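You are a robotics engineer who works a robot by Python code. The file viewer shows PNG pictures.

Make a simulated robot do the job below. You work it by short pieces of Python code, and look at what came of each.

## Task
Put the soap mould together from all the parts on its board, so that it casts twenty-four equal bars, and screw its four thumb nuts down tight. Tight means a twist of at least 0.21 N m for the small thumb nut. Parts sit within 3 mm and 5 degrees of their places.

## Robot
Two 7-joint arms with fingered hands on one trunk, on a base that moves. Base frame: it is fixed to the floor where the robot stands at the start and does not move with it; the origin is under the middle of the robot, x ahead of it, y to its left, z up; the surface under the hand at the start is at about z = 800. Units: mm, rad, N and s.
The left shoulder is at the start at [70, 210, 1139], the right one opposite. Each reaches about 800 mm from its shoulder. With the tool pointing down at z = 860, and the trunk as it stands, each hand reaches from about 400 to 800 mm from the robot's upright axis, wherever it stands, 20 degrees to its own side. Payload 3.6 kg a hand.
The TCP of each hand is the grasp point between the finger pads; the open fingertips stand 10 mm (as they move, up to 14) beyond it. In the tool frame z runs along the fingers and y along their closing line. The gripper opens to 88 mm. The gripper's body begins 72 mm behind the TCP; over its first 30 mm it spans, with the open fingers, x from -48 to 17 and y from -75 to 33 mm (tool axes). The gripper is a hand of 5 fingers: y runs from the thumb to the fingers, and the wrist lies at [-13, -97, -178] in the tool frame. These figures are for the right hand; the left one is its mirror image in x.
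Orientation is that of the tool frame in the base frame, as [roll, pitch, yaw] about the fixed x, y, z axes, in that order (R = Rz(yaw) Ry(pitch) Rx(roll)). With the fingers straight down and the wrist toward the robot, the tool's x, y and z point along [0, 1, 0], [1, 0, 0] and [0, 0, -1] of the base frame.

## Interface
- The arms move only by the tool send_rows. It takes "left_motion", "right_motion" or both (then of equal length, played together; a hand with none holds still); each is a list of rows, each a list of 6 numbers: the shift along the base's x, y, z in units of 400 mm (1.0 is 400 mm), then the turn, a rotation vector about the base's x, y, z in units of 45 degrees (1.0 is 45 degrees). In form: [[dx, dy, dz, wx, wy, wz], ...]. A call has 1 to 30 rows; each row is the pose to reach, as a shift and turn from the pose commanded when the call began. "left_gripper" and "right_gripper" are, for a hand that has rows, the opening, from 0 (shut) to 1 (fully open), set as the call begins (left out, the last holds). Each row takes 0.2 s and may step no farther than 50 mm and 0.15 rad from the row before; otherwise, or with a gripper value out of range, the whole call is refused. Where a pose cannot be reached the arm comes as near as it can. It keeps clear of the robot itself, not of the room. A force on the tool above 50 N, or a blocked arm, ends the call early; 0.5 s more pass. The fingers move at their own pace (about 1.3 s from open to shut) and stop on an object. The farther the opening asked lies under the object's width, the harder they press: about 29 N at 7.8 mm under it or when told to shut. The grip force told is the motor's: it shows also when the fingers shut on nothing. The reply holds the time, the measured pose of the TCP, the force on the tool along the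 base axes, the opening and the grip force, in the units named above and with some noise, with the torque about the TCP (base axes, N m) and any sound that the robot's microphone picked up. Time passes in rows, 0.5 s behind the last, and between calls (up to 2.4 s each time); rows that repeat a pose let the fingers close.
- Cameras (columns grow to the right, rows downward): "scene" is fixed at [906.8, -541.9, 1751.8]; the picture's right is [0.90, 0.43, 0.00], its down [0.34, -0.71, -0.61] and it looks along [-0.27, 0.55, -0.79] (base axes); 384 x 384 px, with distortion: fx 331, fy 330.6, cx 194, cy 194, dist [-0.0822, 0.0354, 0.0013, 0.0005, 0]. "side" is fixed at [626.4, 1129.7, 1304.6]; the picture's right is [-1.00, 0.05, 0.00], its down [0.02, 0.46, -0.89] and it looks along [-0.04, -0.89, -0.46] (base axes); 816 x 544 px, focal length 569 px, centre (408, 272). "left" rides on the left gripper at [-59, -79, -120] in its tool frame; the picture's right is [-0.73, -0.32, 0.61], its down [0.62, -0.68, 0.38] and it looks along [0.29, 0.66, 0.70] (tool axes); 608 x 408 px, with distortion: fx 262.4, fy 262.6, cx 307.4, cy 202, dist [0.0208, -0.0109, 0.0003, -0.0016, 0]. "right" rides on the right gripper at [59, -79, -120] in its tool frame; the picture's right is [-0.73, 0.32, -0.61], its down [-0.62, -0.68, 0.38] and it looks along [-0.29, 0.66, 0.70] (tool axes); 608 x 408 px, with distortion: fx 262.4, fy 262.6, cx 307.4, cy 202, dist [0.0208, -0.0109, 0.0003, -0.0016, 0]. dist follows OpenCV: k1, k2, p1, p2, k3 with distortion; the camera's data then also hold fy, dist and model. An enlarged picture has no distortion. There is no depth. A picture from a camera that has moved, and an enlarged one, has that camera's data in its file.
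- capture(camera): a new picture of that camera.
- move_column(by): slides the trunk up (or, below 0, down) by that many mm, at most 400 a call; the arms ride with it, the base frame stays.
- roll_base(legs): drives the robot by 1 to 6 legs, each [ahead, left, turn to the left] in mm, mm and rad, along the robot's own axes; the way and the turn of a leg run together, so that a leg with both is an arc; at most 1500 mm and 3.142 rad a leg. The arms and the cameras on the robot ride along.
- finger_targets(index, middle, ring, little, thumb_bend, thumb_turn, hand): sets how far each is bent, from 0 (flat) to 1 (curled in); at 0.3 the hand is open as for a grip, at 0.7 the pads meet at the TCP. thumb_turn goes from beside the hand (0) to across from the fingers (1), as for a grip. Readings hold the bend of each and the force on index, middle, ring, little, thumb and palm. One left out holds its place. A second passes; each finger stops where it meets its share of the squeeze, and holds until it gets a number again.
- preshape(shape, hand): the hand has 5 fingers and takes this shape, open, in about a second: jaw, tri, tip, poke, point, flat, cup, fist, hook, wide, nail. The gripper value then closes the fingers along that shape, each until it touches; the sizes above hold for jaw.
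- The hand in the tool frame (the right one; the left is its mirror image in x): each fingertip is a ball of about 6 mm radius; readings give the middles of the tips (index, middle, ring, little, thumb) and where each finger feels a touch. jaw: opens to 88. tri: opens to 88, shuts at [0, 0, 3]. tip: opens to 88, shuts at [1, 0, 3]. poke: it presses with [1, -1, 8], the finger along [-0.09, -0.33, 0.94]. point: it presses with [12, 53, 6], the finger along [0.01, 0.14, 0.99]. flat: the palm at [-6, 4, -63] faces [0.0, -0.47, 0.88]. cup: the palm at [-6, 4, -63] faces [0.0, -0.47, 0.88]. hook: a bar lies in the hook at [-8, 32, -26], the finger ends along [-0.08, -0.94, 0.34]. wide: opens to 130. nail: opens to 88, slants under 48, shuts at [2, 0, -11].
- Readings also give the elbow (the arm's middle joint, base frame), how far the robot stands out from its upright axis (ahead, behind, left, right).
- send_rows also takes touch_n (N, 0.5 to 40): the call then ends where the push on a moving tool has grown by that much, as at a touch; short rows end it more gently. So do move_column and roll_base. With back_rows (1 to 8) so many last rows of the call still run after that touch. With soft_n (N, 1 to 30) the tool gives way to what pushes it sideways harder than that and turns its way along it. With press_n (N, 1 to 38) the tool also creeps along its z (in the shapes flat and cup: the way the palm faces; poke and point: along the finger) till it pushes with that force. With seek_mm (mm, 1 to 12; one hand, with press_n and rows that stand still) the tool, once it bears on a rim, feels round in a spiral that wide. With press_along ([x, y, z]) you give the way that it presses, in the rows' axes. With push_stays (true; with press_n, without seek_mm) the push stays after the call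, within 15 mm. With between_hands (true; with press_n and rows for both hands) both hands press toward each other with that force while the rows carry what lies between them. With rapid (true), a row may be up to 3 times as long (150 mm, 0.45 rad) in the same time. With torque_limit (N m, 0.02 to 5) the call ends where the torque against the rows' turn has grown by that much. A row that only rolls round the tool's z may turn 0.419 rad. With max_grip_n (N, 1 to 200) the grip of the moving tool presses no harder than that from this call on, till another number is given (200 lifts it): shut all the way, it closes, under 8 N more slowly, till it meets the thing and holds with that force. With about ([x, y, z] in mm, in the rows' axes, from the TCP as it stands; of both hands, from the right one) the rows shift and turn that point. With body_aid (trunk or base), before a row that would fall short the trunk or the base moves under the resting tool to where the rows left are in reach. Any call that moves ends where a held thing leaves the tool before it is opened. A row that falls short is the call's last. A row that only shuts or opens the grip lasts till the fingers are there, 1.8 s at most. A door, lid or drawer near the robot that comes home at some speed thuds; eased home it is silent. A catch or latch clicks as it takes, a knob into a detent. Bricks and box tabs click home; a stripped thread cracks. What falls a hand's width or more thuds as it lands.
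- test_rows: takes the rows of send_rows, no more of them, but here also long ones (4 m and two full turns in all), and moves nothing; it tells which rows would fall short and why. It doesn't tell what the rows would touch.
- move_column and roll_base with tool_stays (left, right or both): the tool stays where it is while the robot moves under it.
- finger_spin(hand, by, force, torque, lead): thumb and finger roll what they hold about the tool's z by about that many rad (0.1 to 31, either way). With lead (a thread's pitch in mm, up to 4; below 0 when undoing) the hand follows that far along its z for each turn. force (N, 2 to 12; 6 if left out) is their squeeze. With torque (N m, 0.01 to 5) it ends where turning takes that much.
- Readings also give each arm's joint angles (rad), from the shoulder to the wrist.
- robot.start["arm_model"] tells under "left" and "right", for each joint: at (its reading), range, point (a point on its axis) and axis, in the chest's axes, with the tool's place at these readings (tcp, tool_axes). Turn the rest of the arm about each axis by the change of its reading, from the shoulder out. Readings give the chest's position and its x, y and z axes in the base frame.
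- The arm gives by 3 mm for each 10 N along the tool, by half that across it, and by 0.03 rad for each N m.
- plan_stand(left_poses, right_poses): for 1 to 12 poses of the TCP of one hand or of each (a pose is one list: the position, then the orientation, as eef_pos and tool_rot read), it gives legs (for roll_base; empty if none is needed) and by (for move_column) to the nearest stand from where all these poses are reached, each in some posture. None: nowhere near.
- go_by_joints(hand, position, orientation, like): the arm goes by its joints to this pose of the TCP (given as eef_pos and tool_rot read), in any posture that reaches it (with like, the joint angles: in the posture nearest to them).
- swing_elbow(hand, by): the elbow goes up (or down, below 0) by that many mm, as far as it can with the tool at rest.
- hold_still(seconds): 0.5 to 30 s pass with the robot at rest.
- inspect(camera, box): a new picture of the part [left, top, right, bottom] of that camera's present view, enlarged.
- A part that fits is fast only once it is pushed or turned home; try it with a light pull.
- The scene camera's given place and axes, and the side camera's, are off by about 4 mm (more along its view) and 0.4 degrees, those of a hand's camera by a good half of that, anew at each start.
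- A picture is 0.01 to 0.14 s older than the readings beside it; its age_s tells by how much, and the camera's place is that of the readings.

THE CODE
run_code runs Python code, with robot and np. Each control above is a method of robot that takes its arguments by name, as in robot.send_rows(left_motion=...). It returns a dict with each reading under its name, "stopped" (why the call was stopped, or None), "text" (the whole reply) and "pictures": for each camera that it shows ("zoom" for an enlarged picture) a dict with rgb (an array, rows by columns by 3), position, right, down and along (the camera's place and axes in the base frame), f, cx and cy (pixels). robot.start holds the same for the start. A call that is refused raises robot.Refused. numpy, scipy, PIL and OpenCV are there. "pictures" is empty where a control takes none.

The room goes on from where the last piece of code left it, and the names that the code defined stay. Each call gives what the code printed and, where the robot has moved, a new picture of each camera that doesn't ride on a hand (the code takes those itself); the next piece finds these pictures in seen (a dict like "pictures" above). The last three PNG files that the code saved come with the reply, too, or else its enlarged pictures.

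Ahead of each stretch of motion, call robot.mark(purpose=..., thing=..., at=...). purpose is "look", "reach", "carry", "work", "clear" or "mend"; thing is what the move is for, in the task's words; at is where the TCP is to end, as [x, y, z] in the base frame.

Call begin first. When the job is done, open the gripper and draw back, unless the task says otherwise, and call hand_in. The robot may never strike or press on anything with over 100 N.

Request:
begin()

```text
The code runs in /workdir/runs/start0.
time_s: 0.0
left_eef_pos: [465.7, 324.5, 1075.9]
left_tool_rot: [3.142, -0.001, 1.571]
left_force: [-0.3, 0.1, -0.1]
left_wrist_torque: [0.01, -0.03, 0.0]
left_width: 87.8
left_finger_force: 0.1
left_shape: jaw
left_bend: [0.3, 0.3, 0.3, 0.3, 0.3, 0.97]
left_finger forces: [0.1, 0.0, 0.0, 0.0, 0.0, 0.0]
left_fingertips: [[-5.0, 48.9, 2.5], [8.6, 49.7, 3.0], [23.0, 49.0, -0.6], [35.2, 47.7, -15.4], [0.7, -50.0, 1.6]]
left_joint angles: [-0.133, 1.998, 0.298, 2.128, 1.567, -0.97, 0.785]
left_elbow: [113.9, 487.8, 1271.8]
right_eef_pos: [554.5, -118.8, 1009.2]
right_tool_rot: [-3.138, 0.0, 1.571]
right_force: [0.5, 0.1, -0.3]
right_wrist_torque: [-0.01, -0.01, 0.02]
right_width: 87.4
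right_finger_force: 0.0
right_shape: jaw
right_bend: [0.3, 0.3, 0.3, 0.3, 0.3, 0.97]
right_finger forces: [0.0, 0.1, 0.0, 0.0, 0.0, 0.0]
right_fingertips: [[5.6, 48.9, 2.0], [-10.0, 50.2, 3.5], [-22.8, 50.2, 0.2], [-36.0, 48.1, -15.0], [0.3, -49.7, 1.1]]
right_joint angles: [1.646, 0.716, -1.51, 1.894, 1.059, -1.412, 1.208]
right_elbow: [320.4, -389.3, 1157.7]
trunk travel left (down, up): [-675.0, 265.0]
robot x, y, heading: [1.4, 1.6, -0.001]
stands out: [620.0, 267.0, 564.0, 451.0]
chest position: [3.5, 1.3, 1139.4]
chest axes: [[1.0, 0.0, -0.0025], [0.0, 1.0, -0.0007], [0.0025, 0.0007, 1.0]]
at 0 s; pictures: scene, side
```

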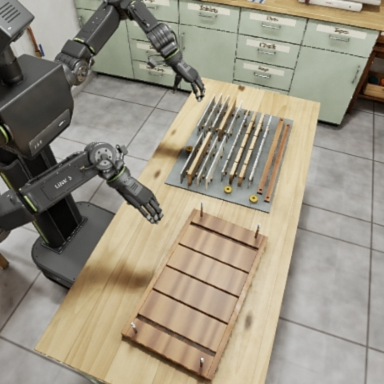

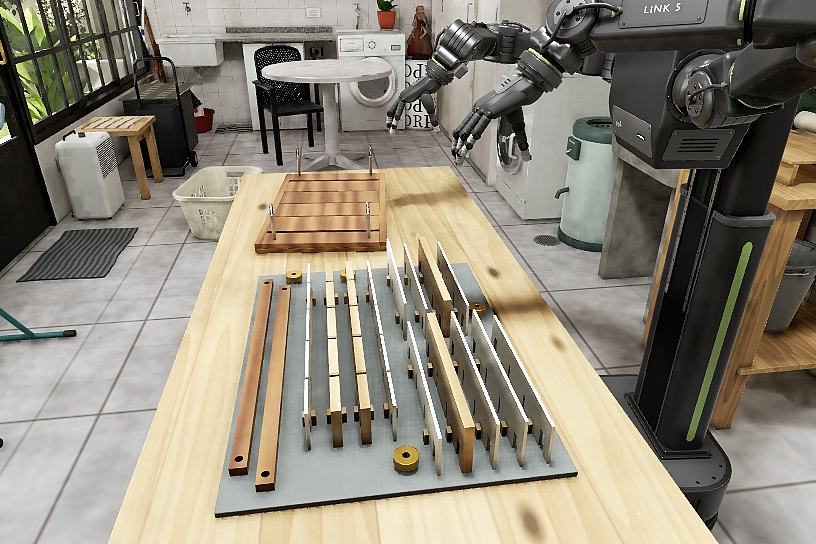

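```python
import numpy as np, cv2, json
from PIL import Image
print(robot.start.keys())
for k,v in robot.start['pictures'].items():
    print(k,{a:(b if a!='rgb' else b.shape) for a,b in v.items()})
print(robot.start['arm_model'])
def save(p,name,scale=1):
    im=Image.fromarray(p['rgb'] if isinstance(p,dict) else p)
    if scale!=1: im=im.resize((int(im.width*scale),int(im.height*scale)),Image.LANCZOS)
    im.save(name)
r=robot.inspect(camera='scene',box=[160,85,300,225]); z1=r['pictures']['zoom']; save(z1,'a.png'); print({a:(b if a!='rgb' else b.shape) for a,b in z1.items()})
r=robot.inspect(camera='scene',box=[105,195,290,380]); z2=r['pictures']['zoom']; save(z2,'b.png')
r=robot.inspect(camera='side',box=[200,225,590,525]); z3=r['pictures']['zoom']; save(z3,'c.png');print({a:(b if a!='rgb' else b.shape) for a,b in z3.items()})
```

```text
dict_keys(['stopped', 'text', 'time_s', 'left_eef_pos', 'left_tool_rot', 'left_force', 'left_wrist_torque', 'left_width', 'left_finger_force', 'left_shape', 'left_bend', 'left_finger forces', 'left_fingertips', 'left_joint angles', 'left_elbow', 'right_eef_pos', 'right_tool_rot', 'right_force', 'right_wrist_torque', 'right_width', 'right_finger_force', 'right_shape', 'right_bend', 'right_finger forces', 'right_fingertips', 'right_joint angles', 'right_elbow', 'trunk travel left (down, up)', 'robot x, y, heading', 'stands out', 'chest position', 'chest axes', 'pictures', 'arm_model'])
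scene {'position': array([ 906.8, -541.9, 1751.8]), 'right': array([0.9008, 0.4343, 0.    ]), 'down': array([ 0.3432, -0.712 , -0.6126]), 'along': array([-0.266 ,  0.5518, -0.7904]), 'f': 331.0, 'cx': 194.0, 'cy': 194.0, 'fy': 330.6, 'dist': array([-0.0822,  0.0354,  0.0013,  0.0005,  0.    ]), 'model': 'radial', 'age_s': 0.099, 'rgb': (384, 384, 3)}
right {'position': array([ 476.3,  -59.9, 1128.5]), 'right': array([ 0.3243, -0.7248,  0.6079]), 'down': array([-0.6817, -0.6246, -0.381 ]), 'along': array([ 0.6559, -0.2908, -0.6966]), 'f': 262.4, 'cx': 307.4, 'cy': 202.0, 'fy': 262.6, 'dist': array([ 0.0208, -0.0109,  0.0003, -0.0016,  0.    ]), 'model': 'radial', 'age_s': 0.038, 'rgb': (408, 608, 3)}
left {'position': array([ 386.9,  265.3, 1193.5]), 'right': array([-0.3256, -0.7263, -0.6054]), 'down': array([-0.6813,  0.6242, -0.3824]), 'along': array([ 0.6556,  0.288 , -0.698 ]), 'f': 262.4, 'cx': 307.4, 'cy': 202.0, 'fy': 262.6, 'dist': array([ 0.0208, -0.0109,  0.0003, -0.0016,  0.    ]), 'model': 'radial', 'age_s': 0.025, 'rgb': (408, 608, 3)}
side {'position': array([ 626.4, 1129.7, 1304.6]), 'right': array([-0.9989,  0.0476,  0.    ]), 'down': array([ 0.0217,  0.4554, -0.89  ]), 'along': array([-0.0424, -0.889 , -0.4559]), 'f': 569.1, 'cx': 408.0, 'cy': 272.0, 'age_s': 0.083, 'rgb': (544, 816, 3)}
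{'left': {'at': [-0.1323, 1.99893, 0.29897, 2.12668, 1.56713, -0.97093, 0.7861], 'range': [[-1.15192, 2.96706], [-0.40143, 2.56563], [-2.56563, 2.56563], [0.03491, 2.51327], [-2.86234, 2.86234], [-1.41372, 1.41372], [-3.00197, 3.00197]], 'point': [[67.2, 141.6, 0.4], [67.2, 209.5, 0.5], [72.1, 293.2, 38.4], [112.2, 485.0, 131.1], [203.8, 451.2, 134.4], [363.4, 335.5, 115.2], [396.7, 335.6, 71.4]], 'axis': [[0.0, -1.0, -0.0007], [0.9916, 0.0001, -0.1294], [-0.0537, -0.9095, -0.4123], [0.1795, 0.3974, -0.8999], [-0.806, 0.5839, 0.097], [-0.5633, -0.7065, -0.4284], [-0.6049, -0.0005, 0.7963]], 'slides': [False, False, False, False, False, False, False], 'tcp': [461.0, 323.0, -62.3], 'tool_axes': [[-0.0002, 1.0, 0.0005], [1.0, 0.0002, 0.0039], [0.0039, 0.0005, -1.0]]}, 'right': {'at': [1.64602, 0.71471, -1.51023, 1.89351, 1.05907, -1.41284, 1.20742], 'range': [[-1.15192, 2.96706], [-0.40143, 2.56563], [-2.56563, 2.56563], [0.03491, 2.51327], [-2.86234, 2.86234], [-1.41372, 1.41372], [-3.00197, 3.00197]], 'point': [[67.2, -143.1, 0.2], [67.2, -211.1, 0.2], [136.5, -271.4, 5.5], [317.0, -390.2, 21.3], [378.7, -315.3, 32.0], [453.1, -132.6, 49.3], [486.3, -132.6, 5.5]], 'axis': [[0.0, -1.0, -0.0007], [0.0776, 0.0007, -0.997], [0.753, -0.6555, 0.0581], [-0.117, -0.0464, 0.9921], [0.3753, 0.9228, 0.0874], [0.7444, -0.3562, 0.5648], [0.6045, 0.0001, -0.7966]], 'slides': [False, False, False, False, False, False, False], 'tcp': [550.5, -120.0, -128.2], 'tool_axes': [[0.0006, 1.0, 0.0005], [1.0, -0.0006, 0.0033], [0.0033, 0.0005, -1.0]]}}
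{'position': array([ 906.8, -541.9, 1751.8]), 'right': array([0.9008, 0.4343, 0.    ]), 'down': array([ 0.3432, -0.712 , -0.6126]), 'along': array([-0.266 ,  0.5518, -0.7904]), 'f': 893.4, 'cx': 92.9, 'cy': 299.7, 'age_s': 0.099, 'rgb': (384, 384, 3)}
{'position': array([ 626.4, 1129.7, 1304.6]), 'right': array([-0.9989,  0.0476,  0.    ]), 'down': array([ 0.0217,  0.4554, -0.89  ]), 'along': array([-0.0424, -0.889 , -0.4559]), 'f': 1032.0, 'cx': 431.6, 'cy': 85.2, 'age_s': 0.083, 'rgb': (544, 816, 3)}
at 0 s; pictures: a.png, b.png, c.png
```

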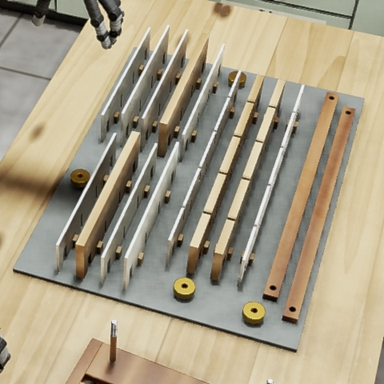

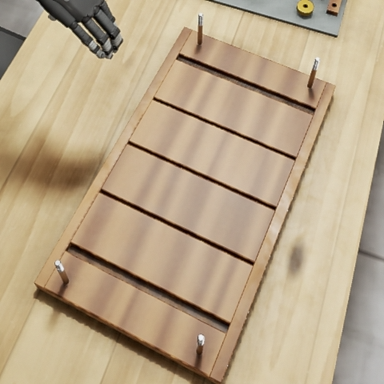

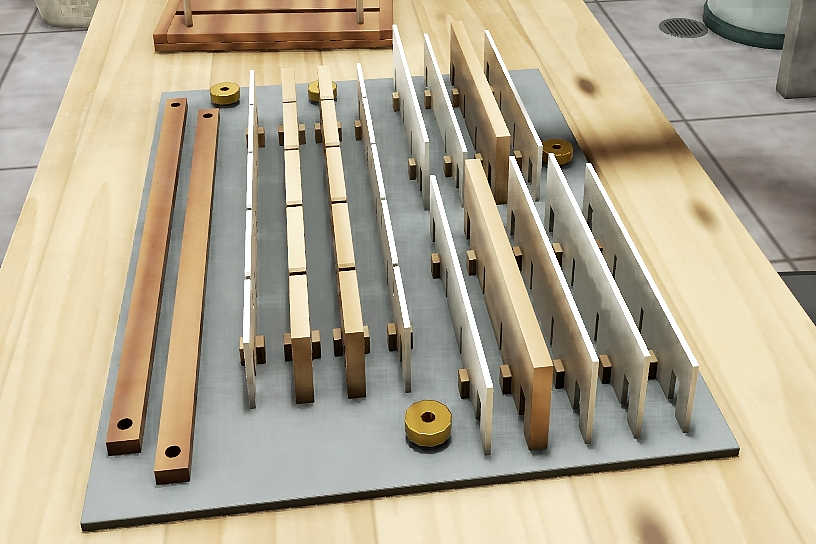

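```python
S0=robot.start['pictures']
L=robot.capture(camera='left')['pictures']['left']; R=robot.capture(camera='right')['pictures']['right']
save(L,'a.png',2); save(R,'b.png',2)
r=robot.inspect(camera='side',box=[240,135,400,260]); z4=r['pictures']['zoom']; save(z4,'c.png',1.5)
```

```text
at 0 s; pictures: a.png, b.png, c.png
```

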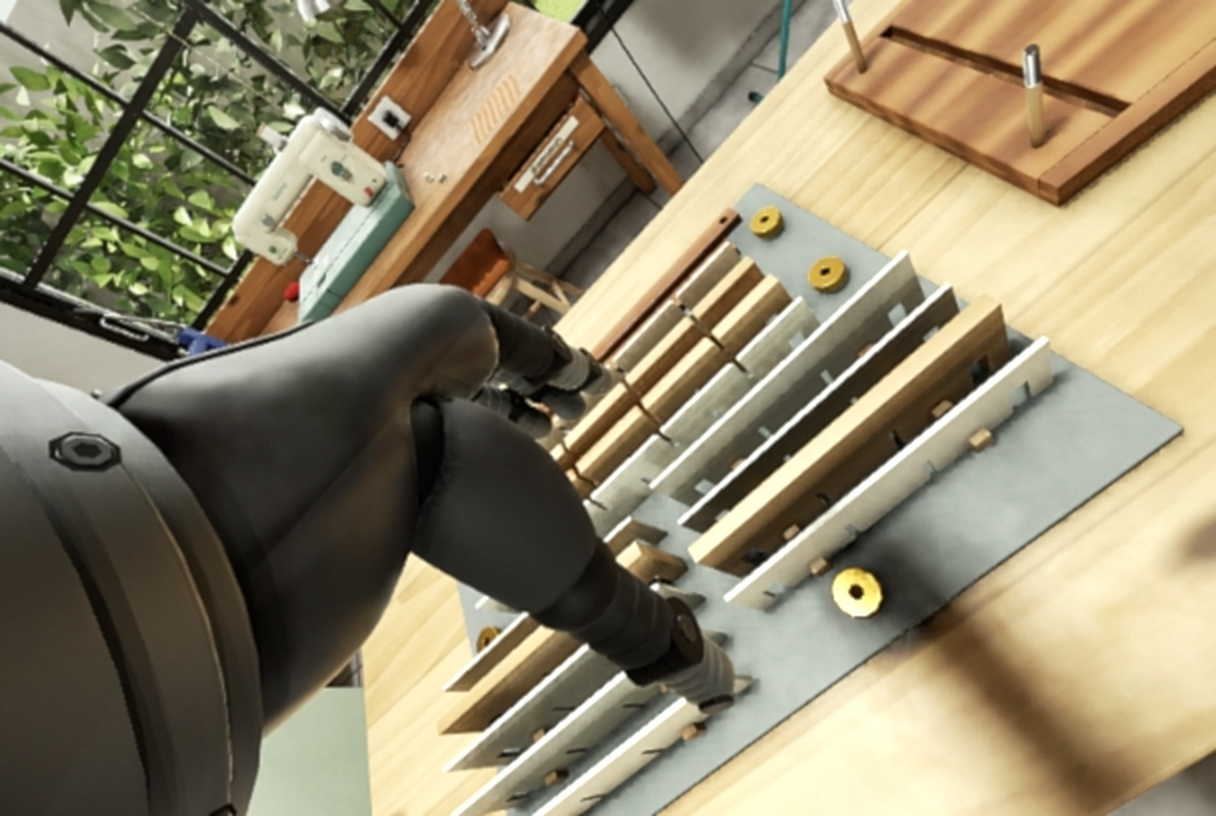

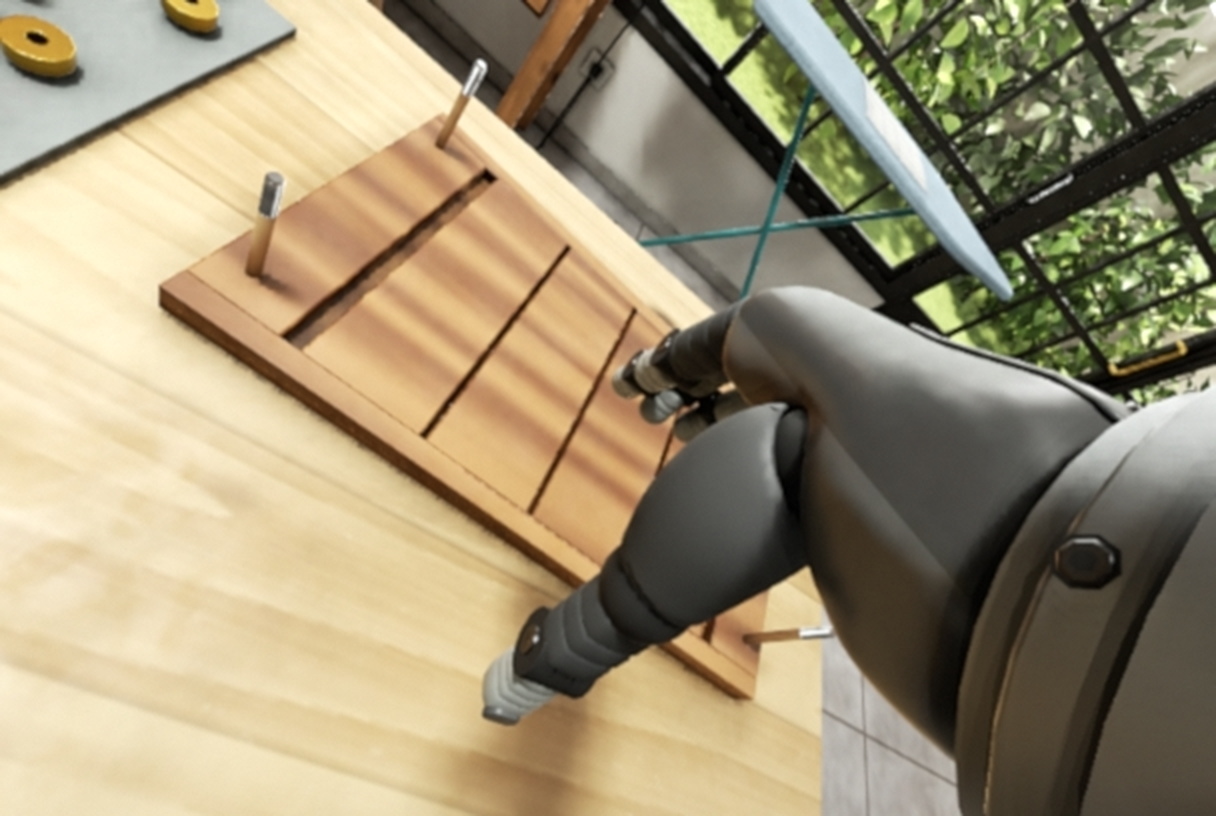

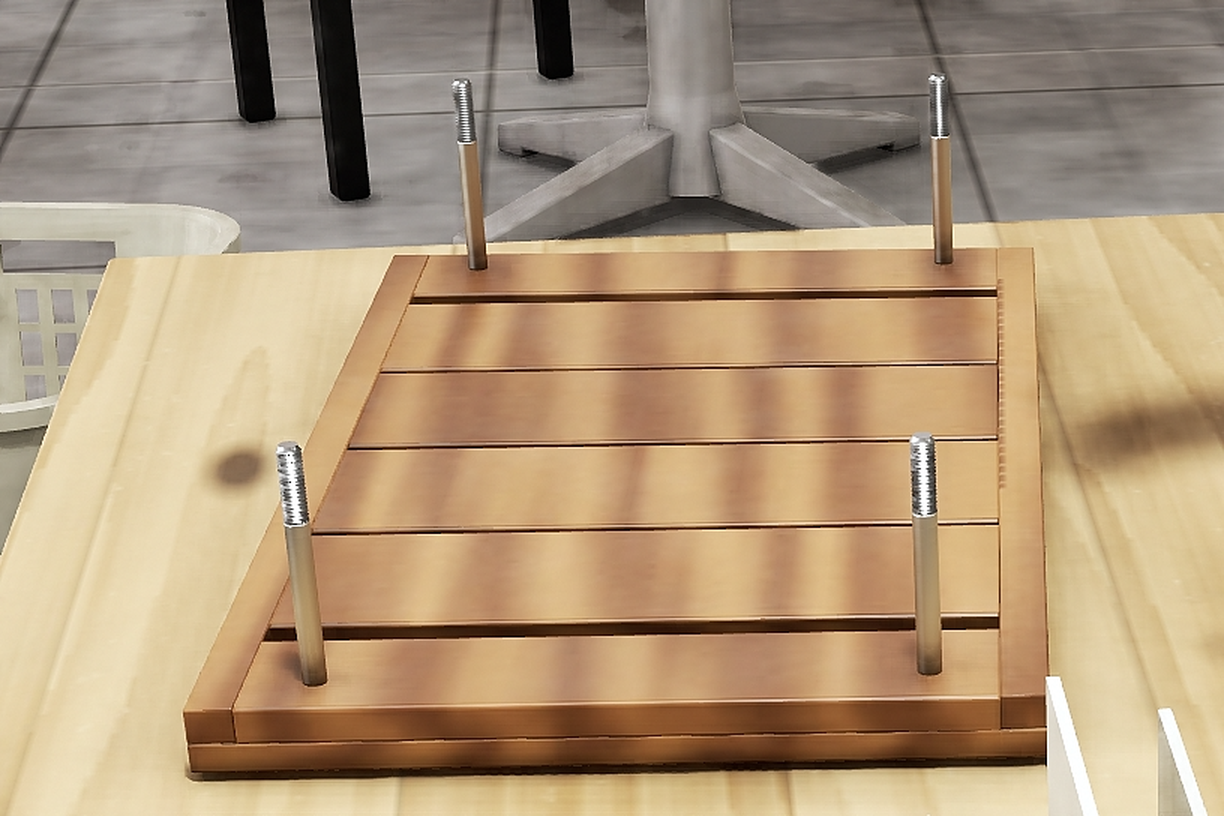

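```python
def ray(p,u,v):
    fx=p['f']; fy=p.get('fy',fx)
    if 'dist' in p and p['dist'] is not None:
        K=np.array([[fx,0,p['cx']],[0,fy,p['cy']],[0,0,1.]])
        x,y=cv2.undistortPoints(np.array([[[u,v]]],float),K,np.array(p['dist'],float))[0,0]
    else: x=(u-p['cx'])/fx; y=(v-p['cy'])/fy
    d=np.array(p['right'])*x+np.array(p['down'])*y+np.array(p['along'])
    return np.array(p['position'],float),d/np.linalg.norm(d)
def onz(p,u,v,z):
    o,d=ray(p,u,v); return o+d*(z-o[2])/d[2]
def proj(p,X):
    X=np.atleast_2d(np.array(X,float))-p['position']
    c=np.stack([X@p['right'],X@p['down'],X@p['along']],1)
    x=c[:,0]/c[:,2]; y=c[:,1]/c[:,2]
    if 'dist' in p and p['dist'] is not None:
        k1,k2,p1,p2,k3=p['dist']; r2=x*x+y*y
        f=1+k1*r2+k2*r2**2+k3*r2**3
        x,y=x*f+2*p1*x*y+p2*(r2+2*x*x), y*f+p1*(r2+2*y*y)+2*p2*x*y
    return np.stack([p['f']*x+p['cx'],p.get('fy',p['f'])*y+p['cy']],1)
def tri(obs):
    A=np.zeros((3,3));b=np.zeros(3);rs=[]
    for p,u,v in obs:
        o,d=ray(p,u,v); M=np.eye(3)-np.outer(d,d); A+=M;b+=M@o; rs.append((o,M))
    X=np.linalg.solve(A,b)
    return X,[round(float(np.linalg.norm(M@(X-o))),1) for o,M in rs]
np.set_printoptions(precision=1,suppress=True)
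def zoom(cam,box,name=None,scale=1):
    z=robot.inspect(camera=cam,box=box)['pictures']['zoom']
    if name: save(z,name,scale)
    return z
z5=zoom('side',[380,290,590,490],'a.png',1.5)
z6=zoom('side',[360,225,510,345],'b.png',1.5)
z7=zoom('side',[270,245,430,465],'c.png',1.5)
```

```text
at 0 s; pictures: a.png, b.png, c.png
```

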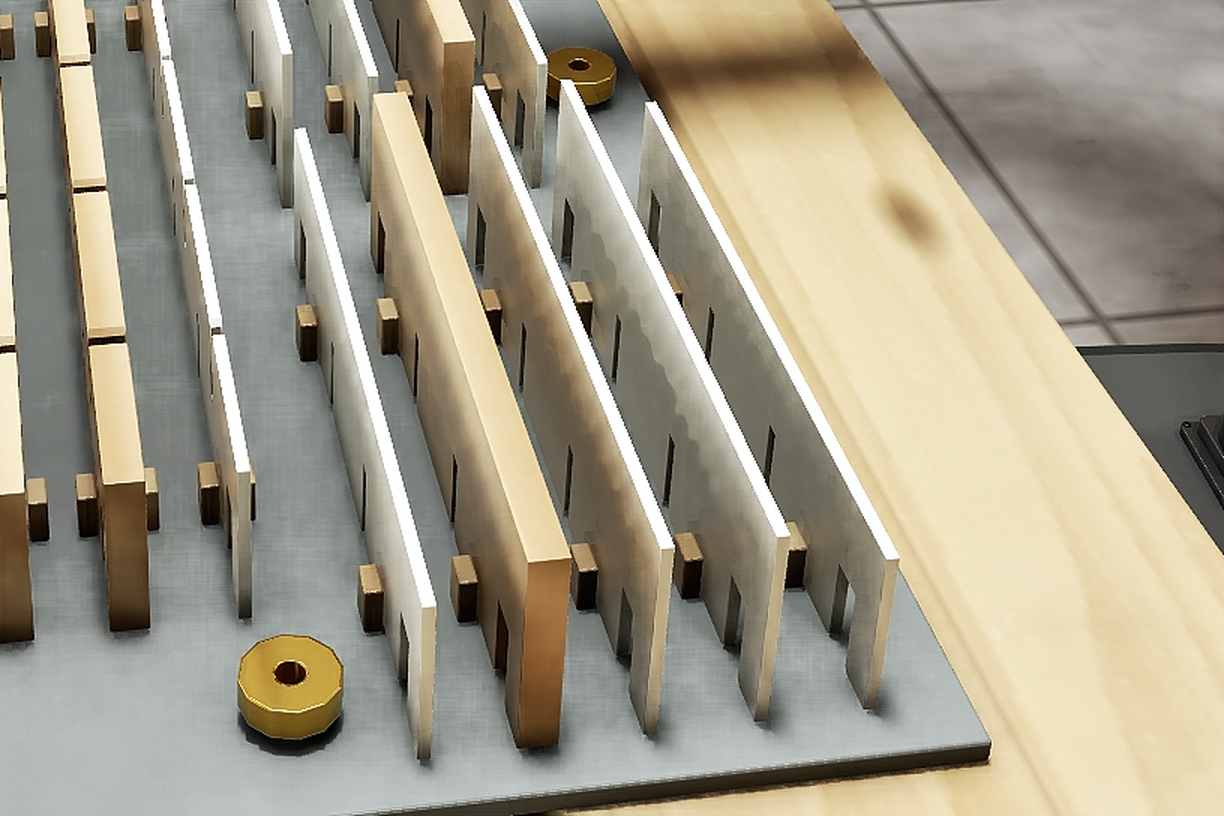

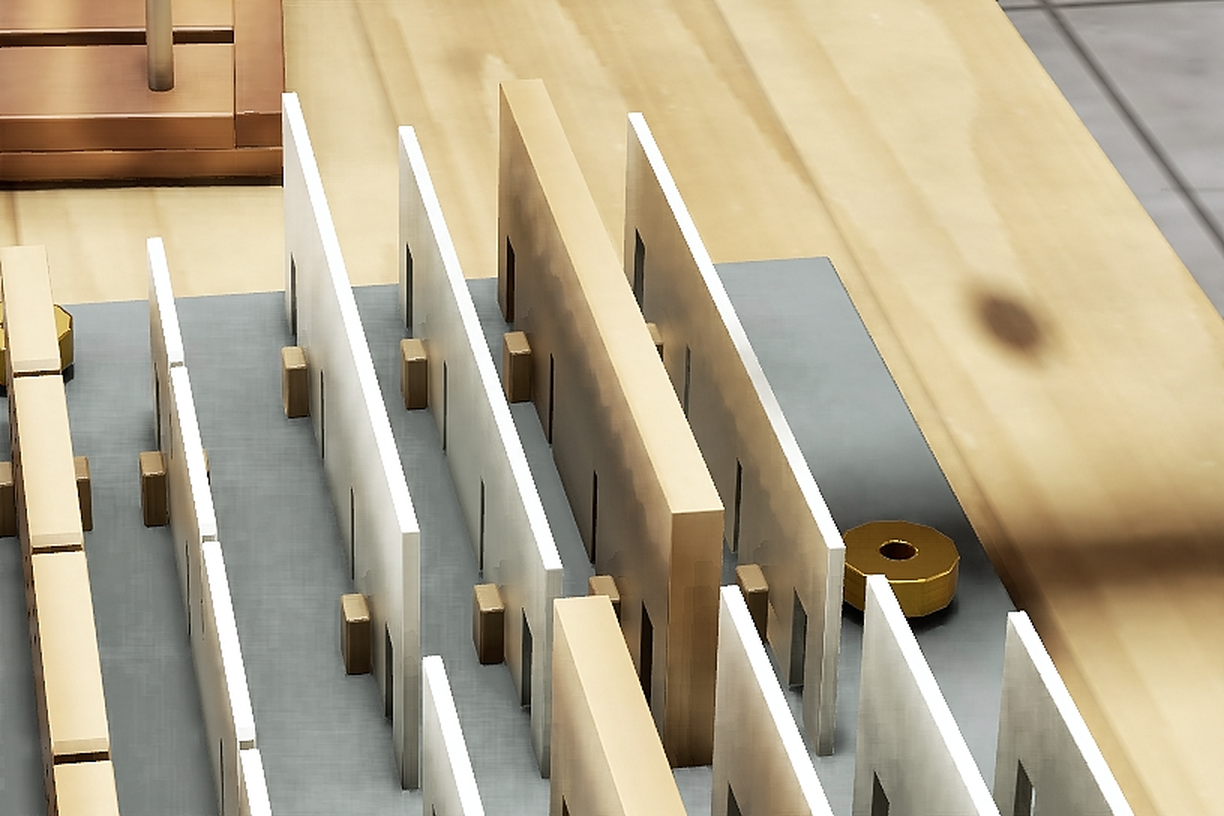

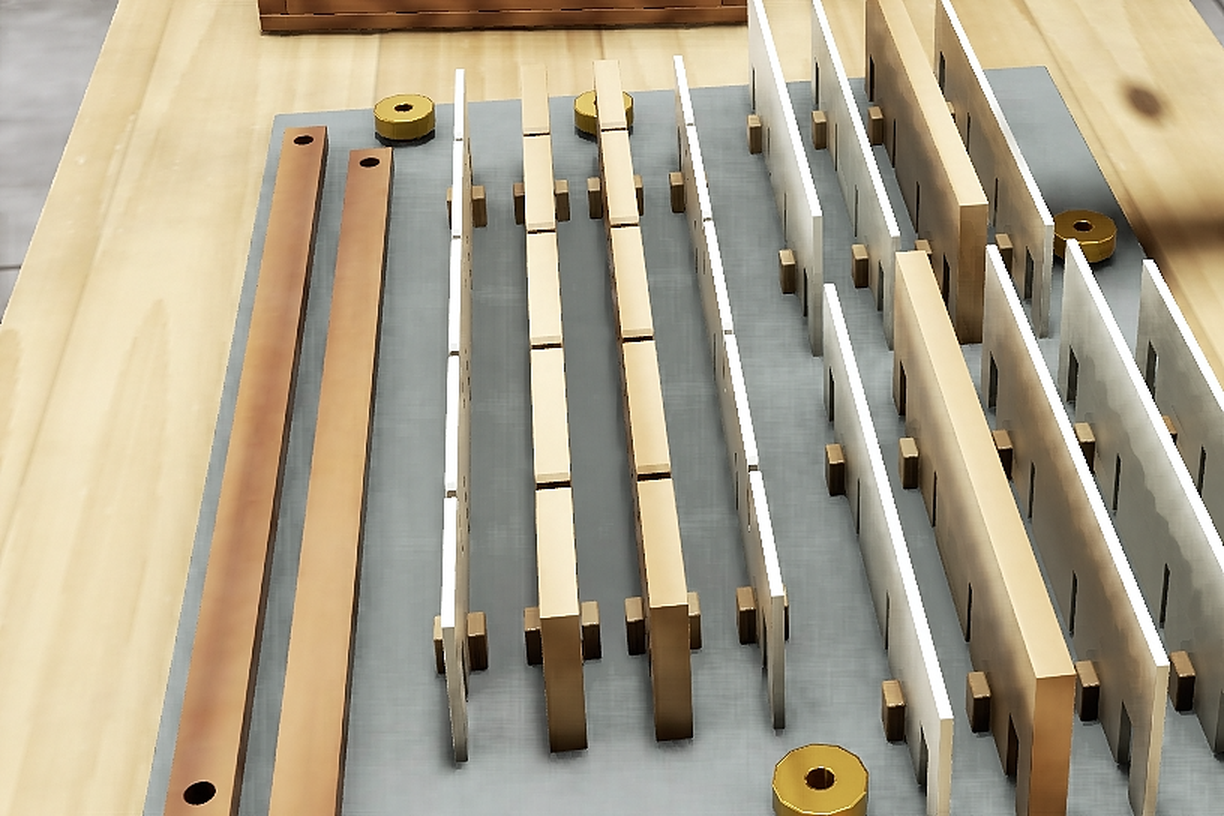

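```python
z8=zoom('scene',[170,120,240,190],'a.png',3)
z9=zoom('scene',[190,88,260,158],'b.png',3)
z10=zoom('left',[280,90,560,320],'c.png',2)
```

```text
at 0 s; pictures: a.png, b.png, c.png
```

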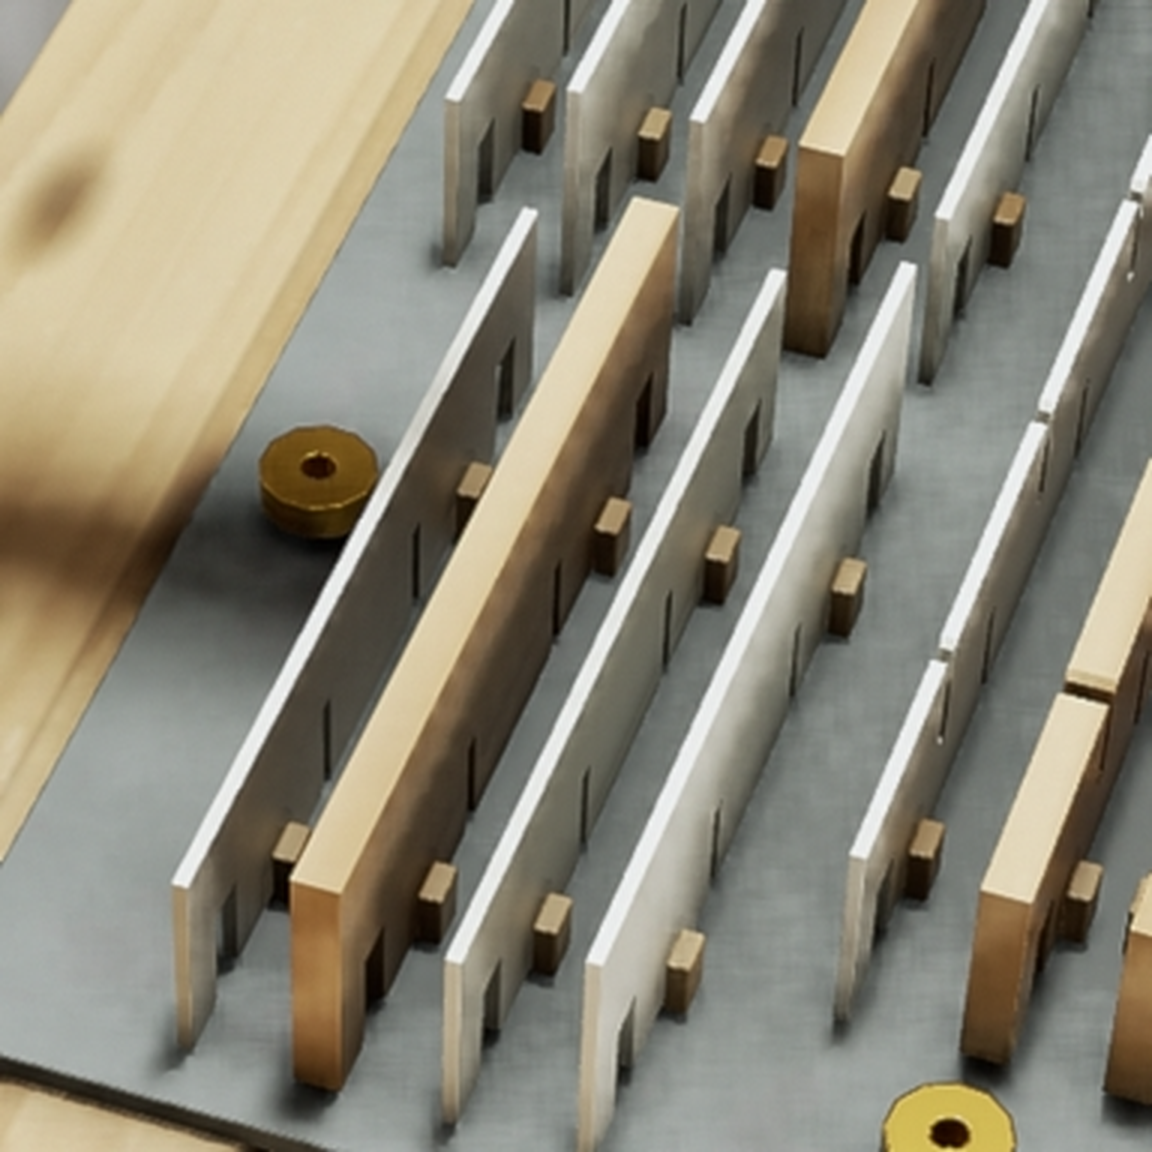

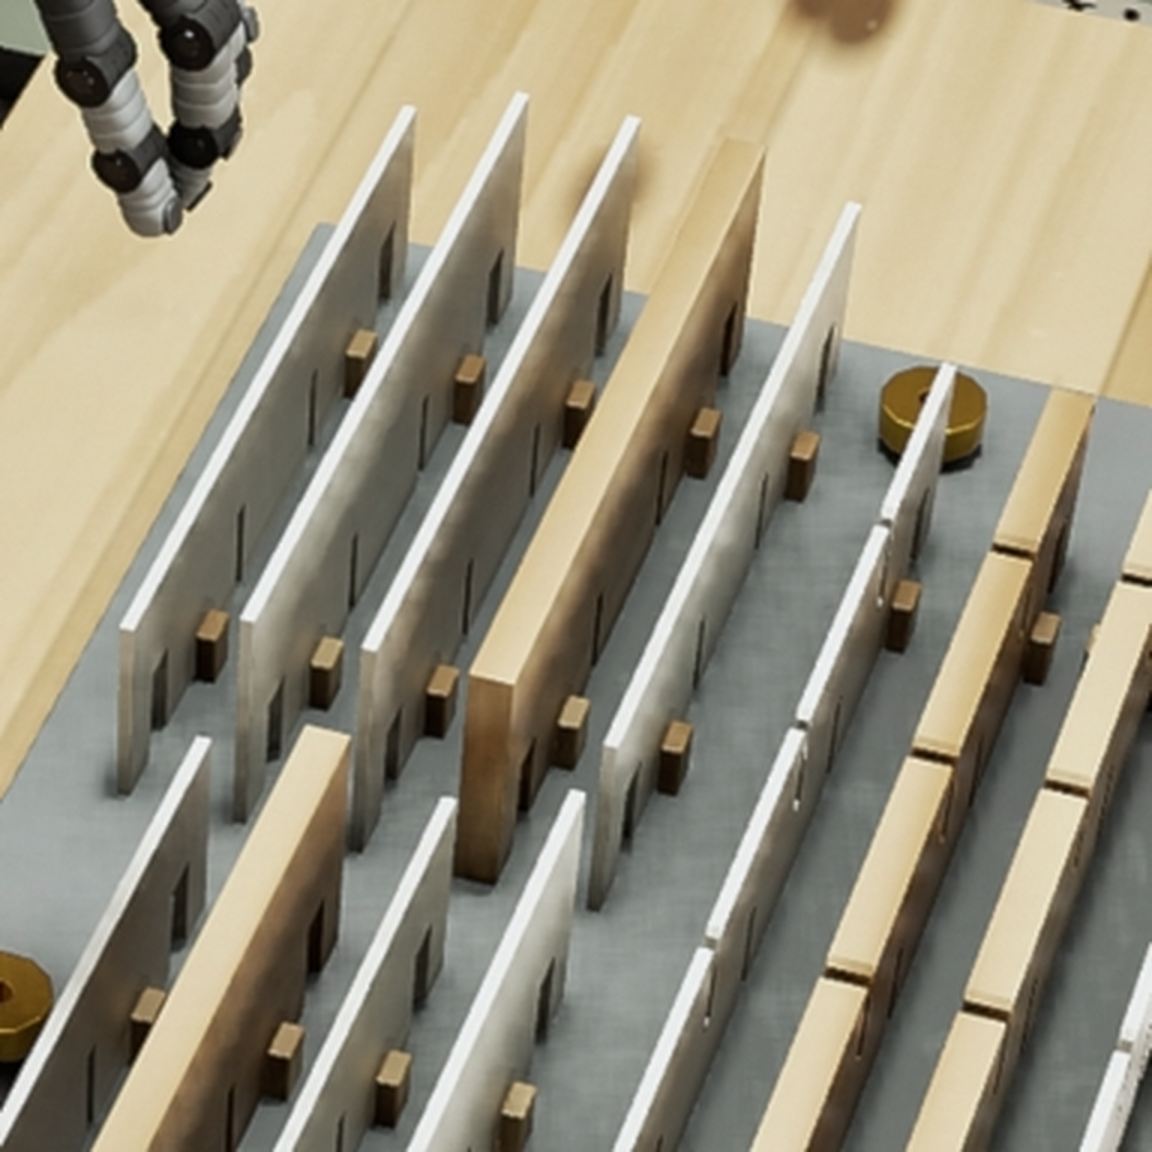

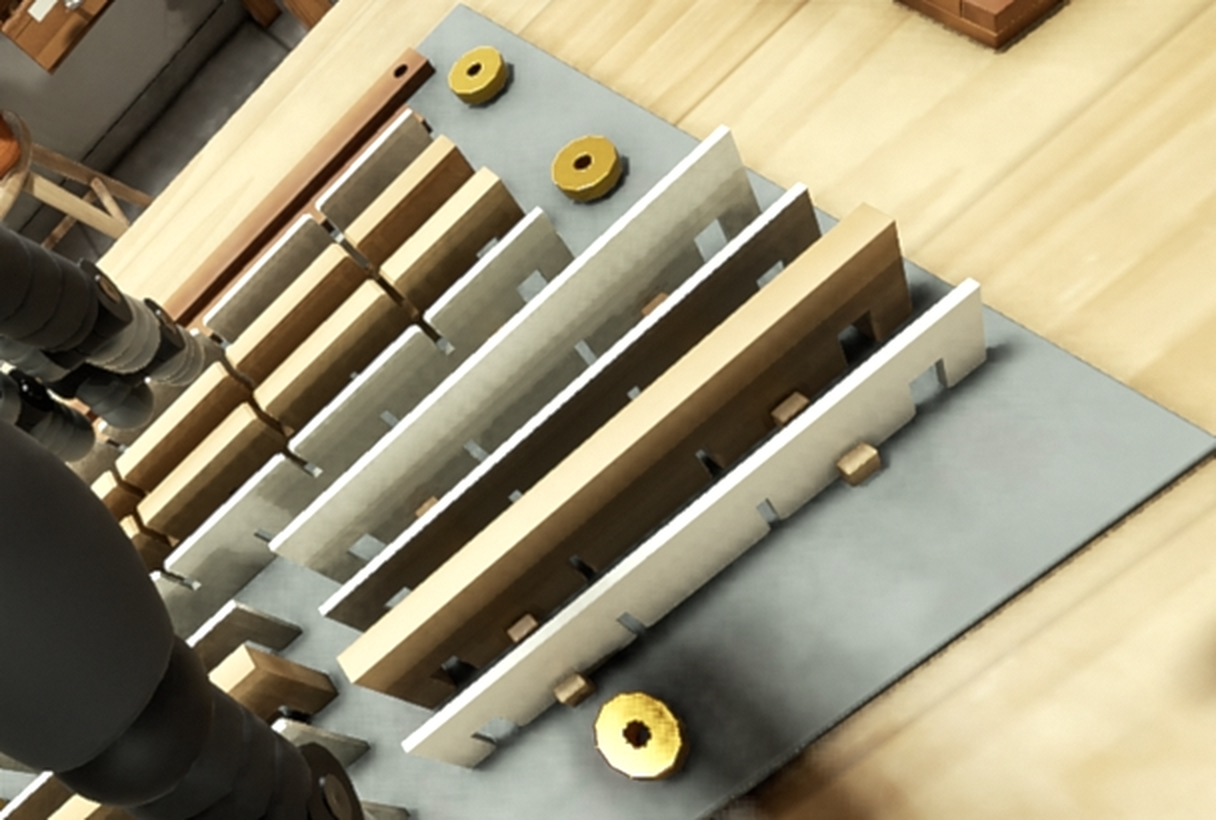

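```python
z11=zoom('side',[470,380,570,480],'a.png',1.5)
z12=zoom('left',[440,150,540,250],'b.png',2)
z13=zoom('left',[350,220,450,320],'c.png',2)
```

```text
at 0 s; pictures: a.png, b.png, c.png
```

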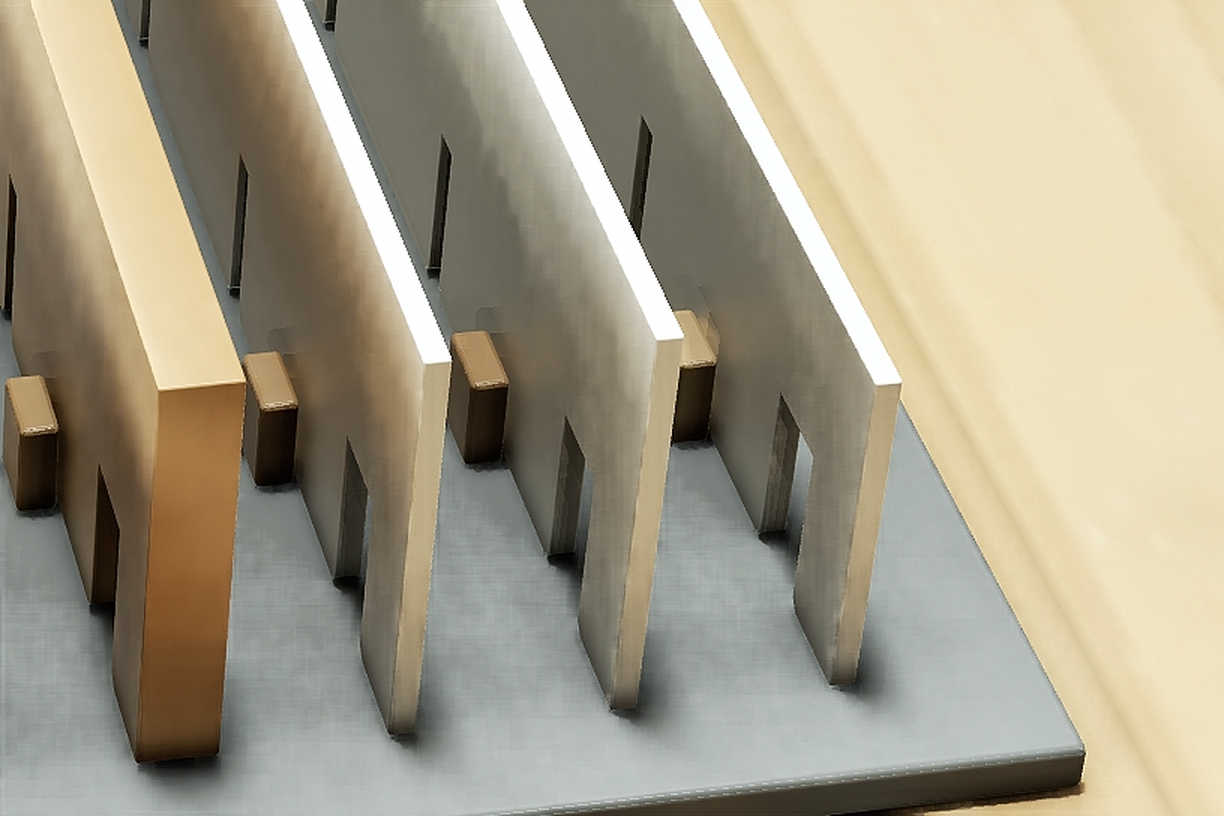

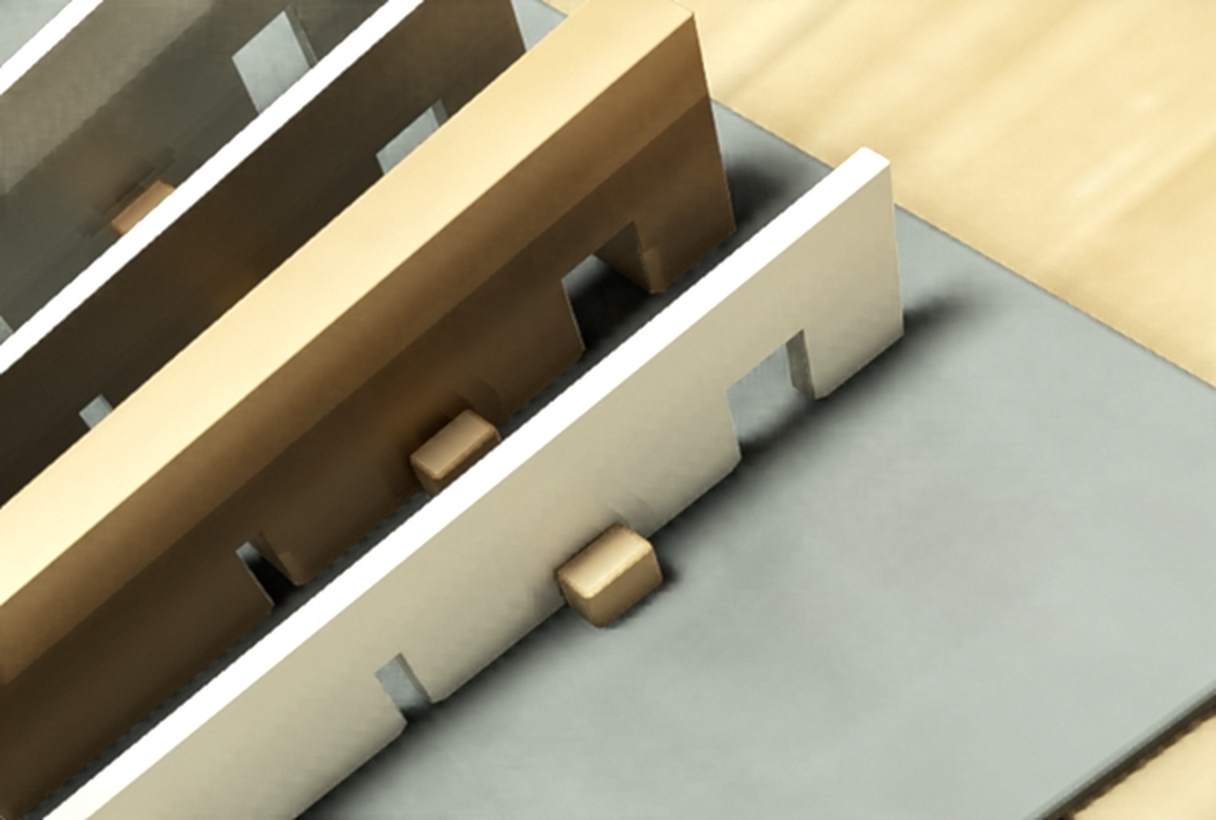

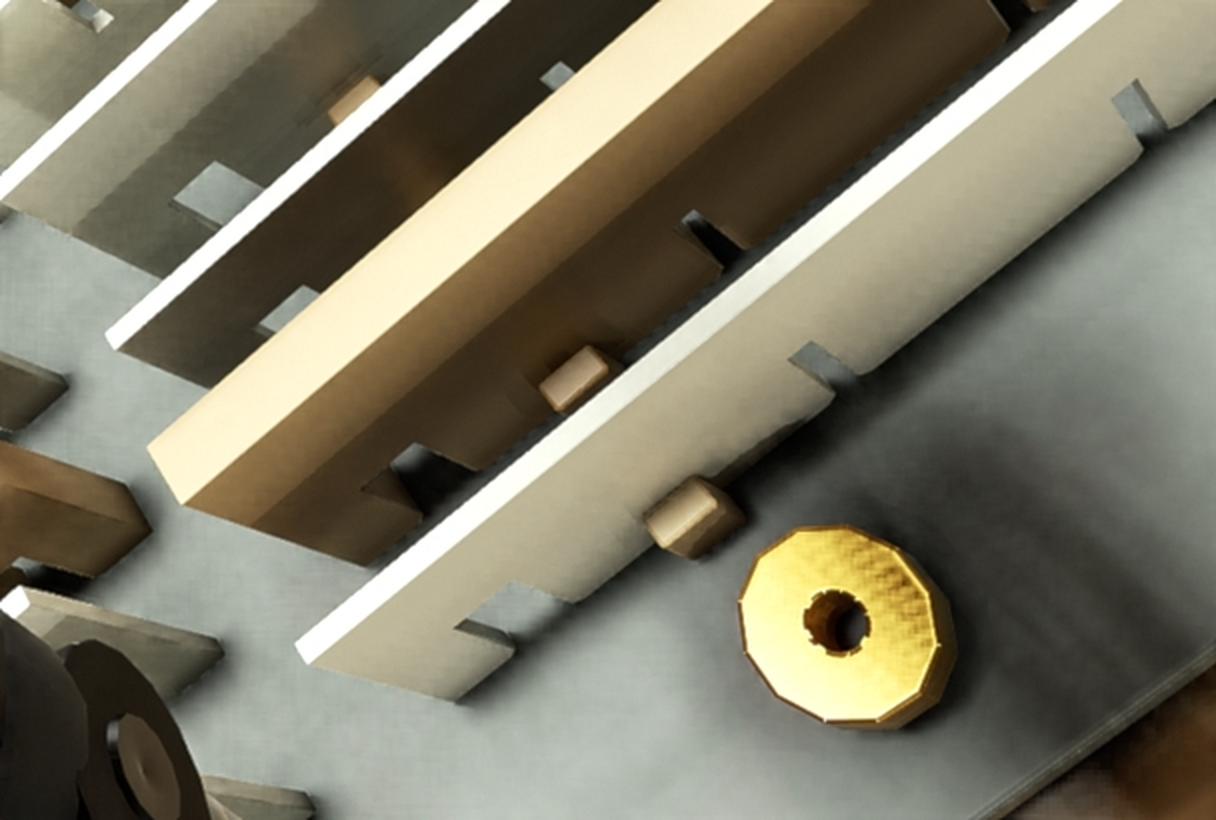

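```python
import time
def mosaic(cam,box,k=6):
    # sharp undistorted picture of a box, stitched from enlarged pictures
    base=robot.capture(camera=cam)['pictures'][cam]
    H,W=base['rgb'].shape[:2]
    tw,th=W/k,H/k
    l,t,r,b=box
    nx=max(1,int(np.ceil((r-l)/(tw*0.85)))); ny=max(1,int(np.ceil((b-t)/(th*0.85))))
    xs=np.linspace(l,r-tw,nx) if nx>1 else [(l+r-tw)/2]; ys=np.linspace(t,b-th,ny) if ny>1 else [(t+b-th)/2]
    zs=[]
    for y in ys:
        for x in xs:
            x=float(np.clip(x,0,W-tw)); y=float(np.clip(y,0,H-th))
            zs.append(robot.inspect(camera=cam,box=[x,y,x+tw,y+th])['pictures']['zoom'])
    F=base['f']*k
    ext=np.array([[(0-z['cx'])/z['f'],(0-z['cy'])/z['f'],(W-z['cx'])/z['f'],(H-z['cy'])/z['f']] for z in zs])
    x0,y0=ext[:,0].min(),ext[:,1].min(); x1,y1=ext[:,2].max(),ext[:,3].max()
    w,h=int((x1-x0)*F),int((y1-y0)*F); cx,cy=-x0*F,-y0*F
    acc=np.zeros((h,w,3),np.float32); wt=np.zeros((h,w),np.float32)
    wy=np.minimum(np.arange(H)+1,H-np.arange(H)); wx=np.minimum(np.arange(W)+1,W-np.arange(W))
    ww=(np.minimum.outer(wy,wx).astype(np.float32))**2
    for z in zs:
        s=F/z['f']; M=np.array([[s,0,cx-s*z['cx']+0.5*s-0.5],[0,s,cy-s*z['cy']+0.5*s-0.5]])
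        a=cv2.warpAffine(z['rgb'].astype(np.float32),M,(w,h),flags=cv2.INTER_CUBIC,borderMode=cv2.BORDER_REPLICATE); q=cv2.warpAffine(ww,M,(w,h))
        acc+=a*q[...,None]; wt+=q
    out={k2:np.mean([z[k2] for z in zs],0) for k2 in ['position','right','down','along']}
    out.update(f=F,cx=cx,cy=cy,rgb=np.clip(acc/np.maximum(wt,1e-6)[...,None],0,255).astype(np.uint8),cam=cam)
    return out
t=time.time()
Msc=mosaic('scene',[110,85,305,384]); print(Msc['rgb'].shape,time.time()-t)
Msd=mosaic('side',[205,135,590,525]); print(Msd['rgb'].shape,time.time()-t)
save(Msc,'a.png',0.8); save(Msd,'b.png',0.55)
```

```text
(1841, 1212, 3) 15.205118417739868
(2339, 2310, 3) 47.786184787750244
at 0 s; pictures: a.png, b.png
```

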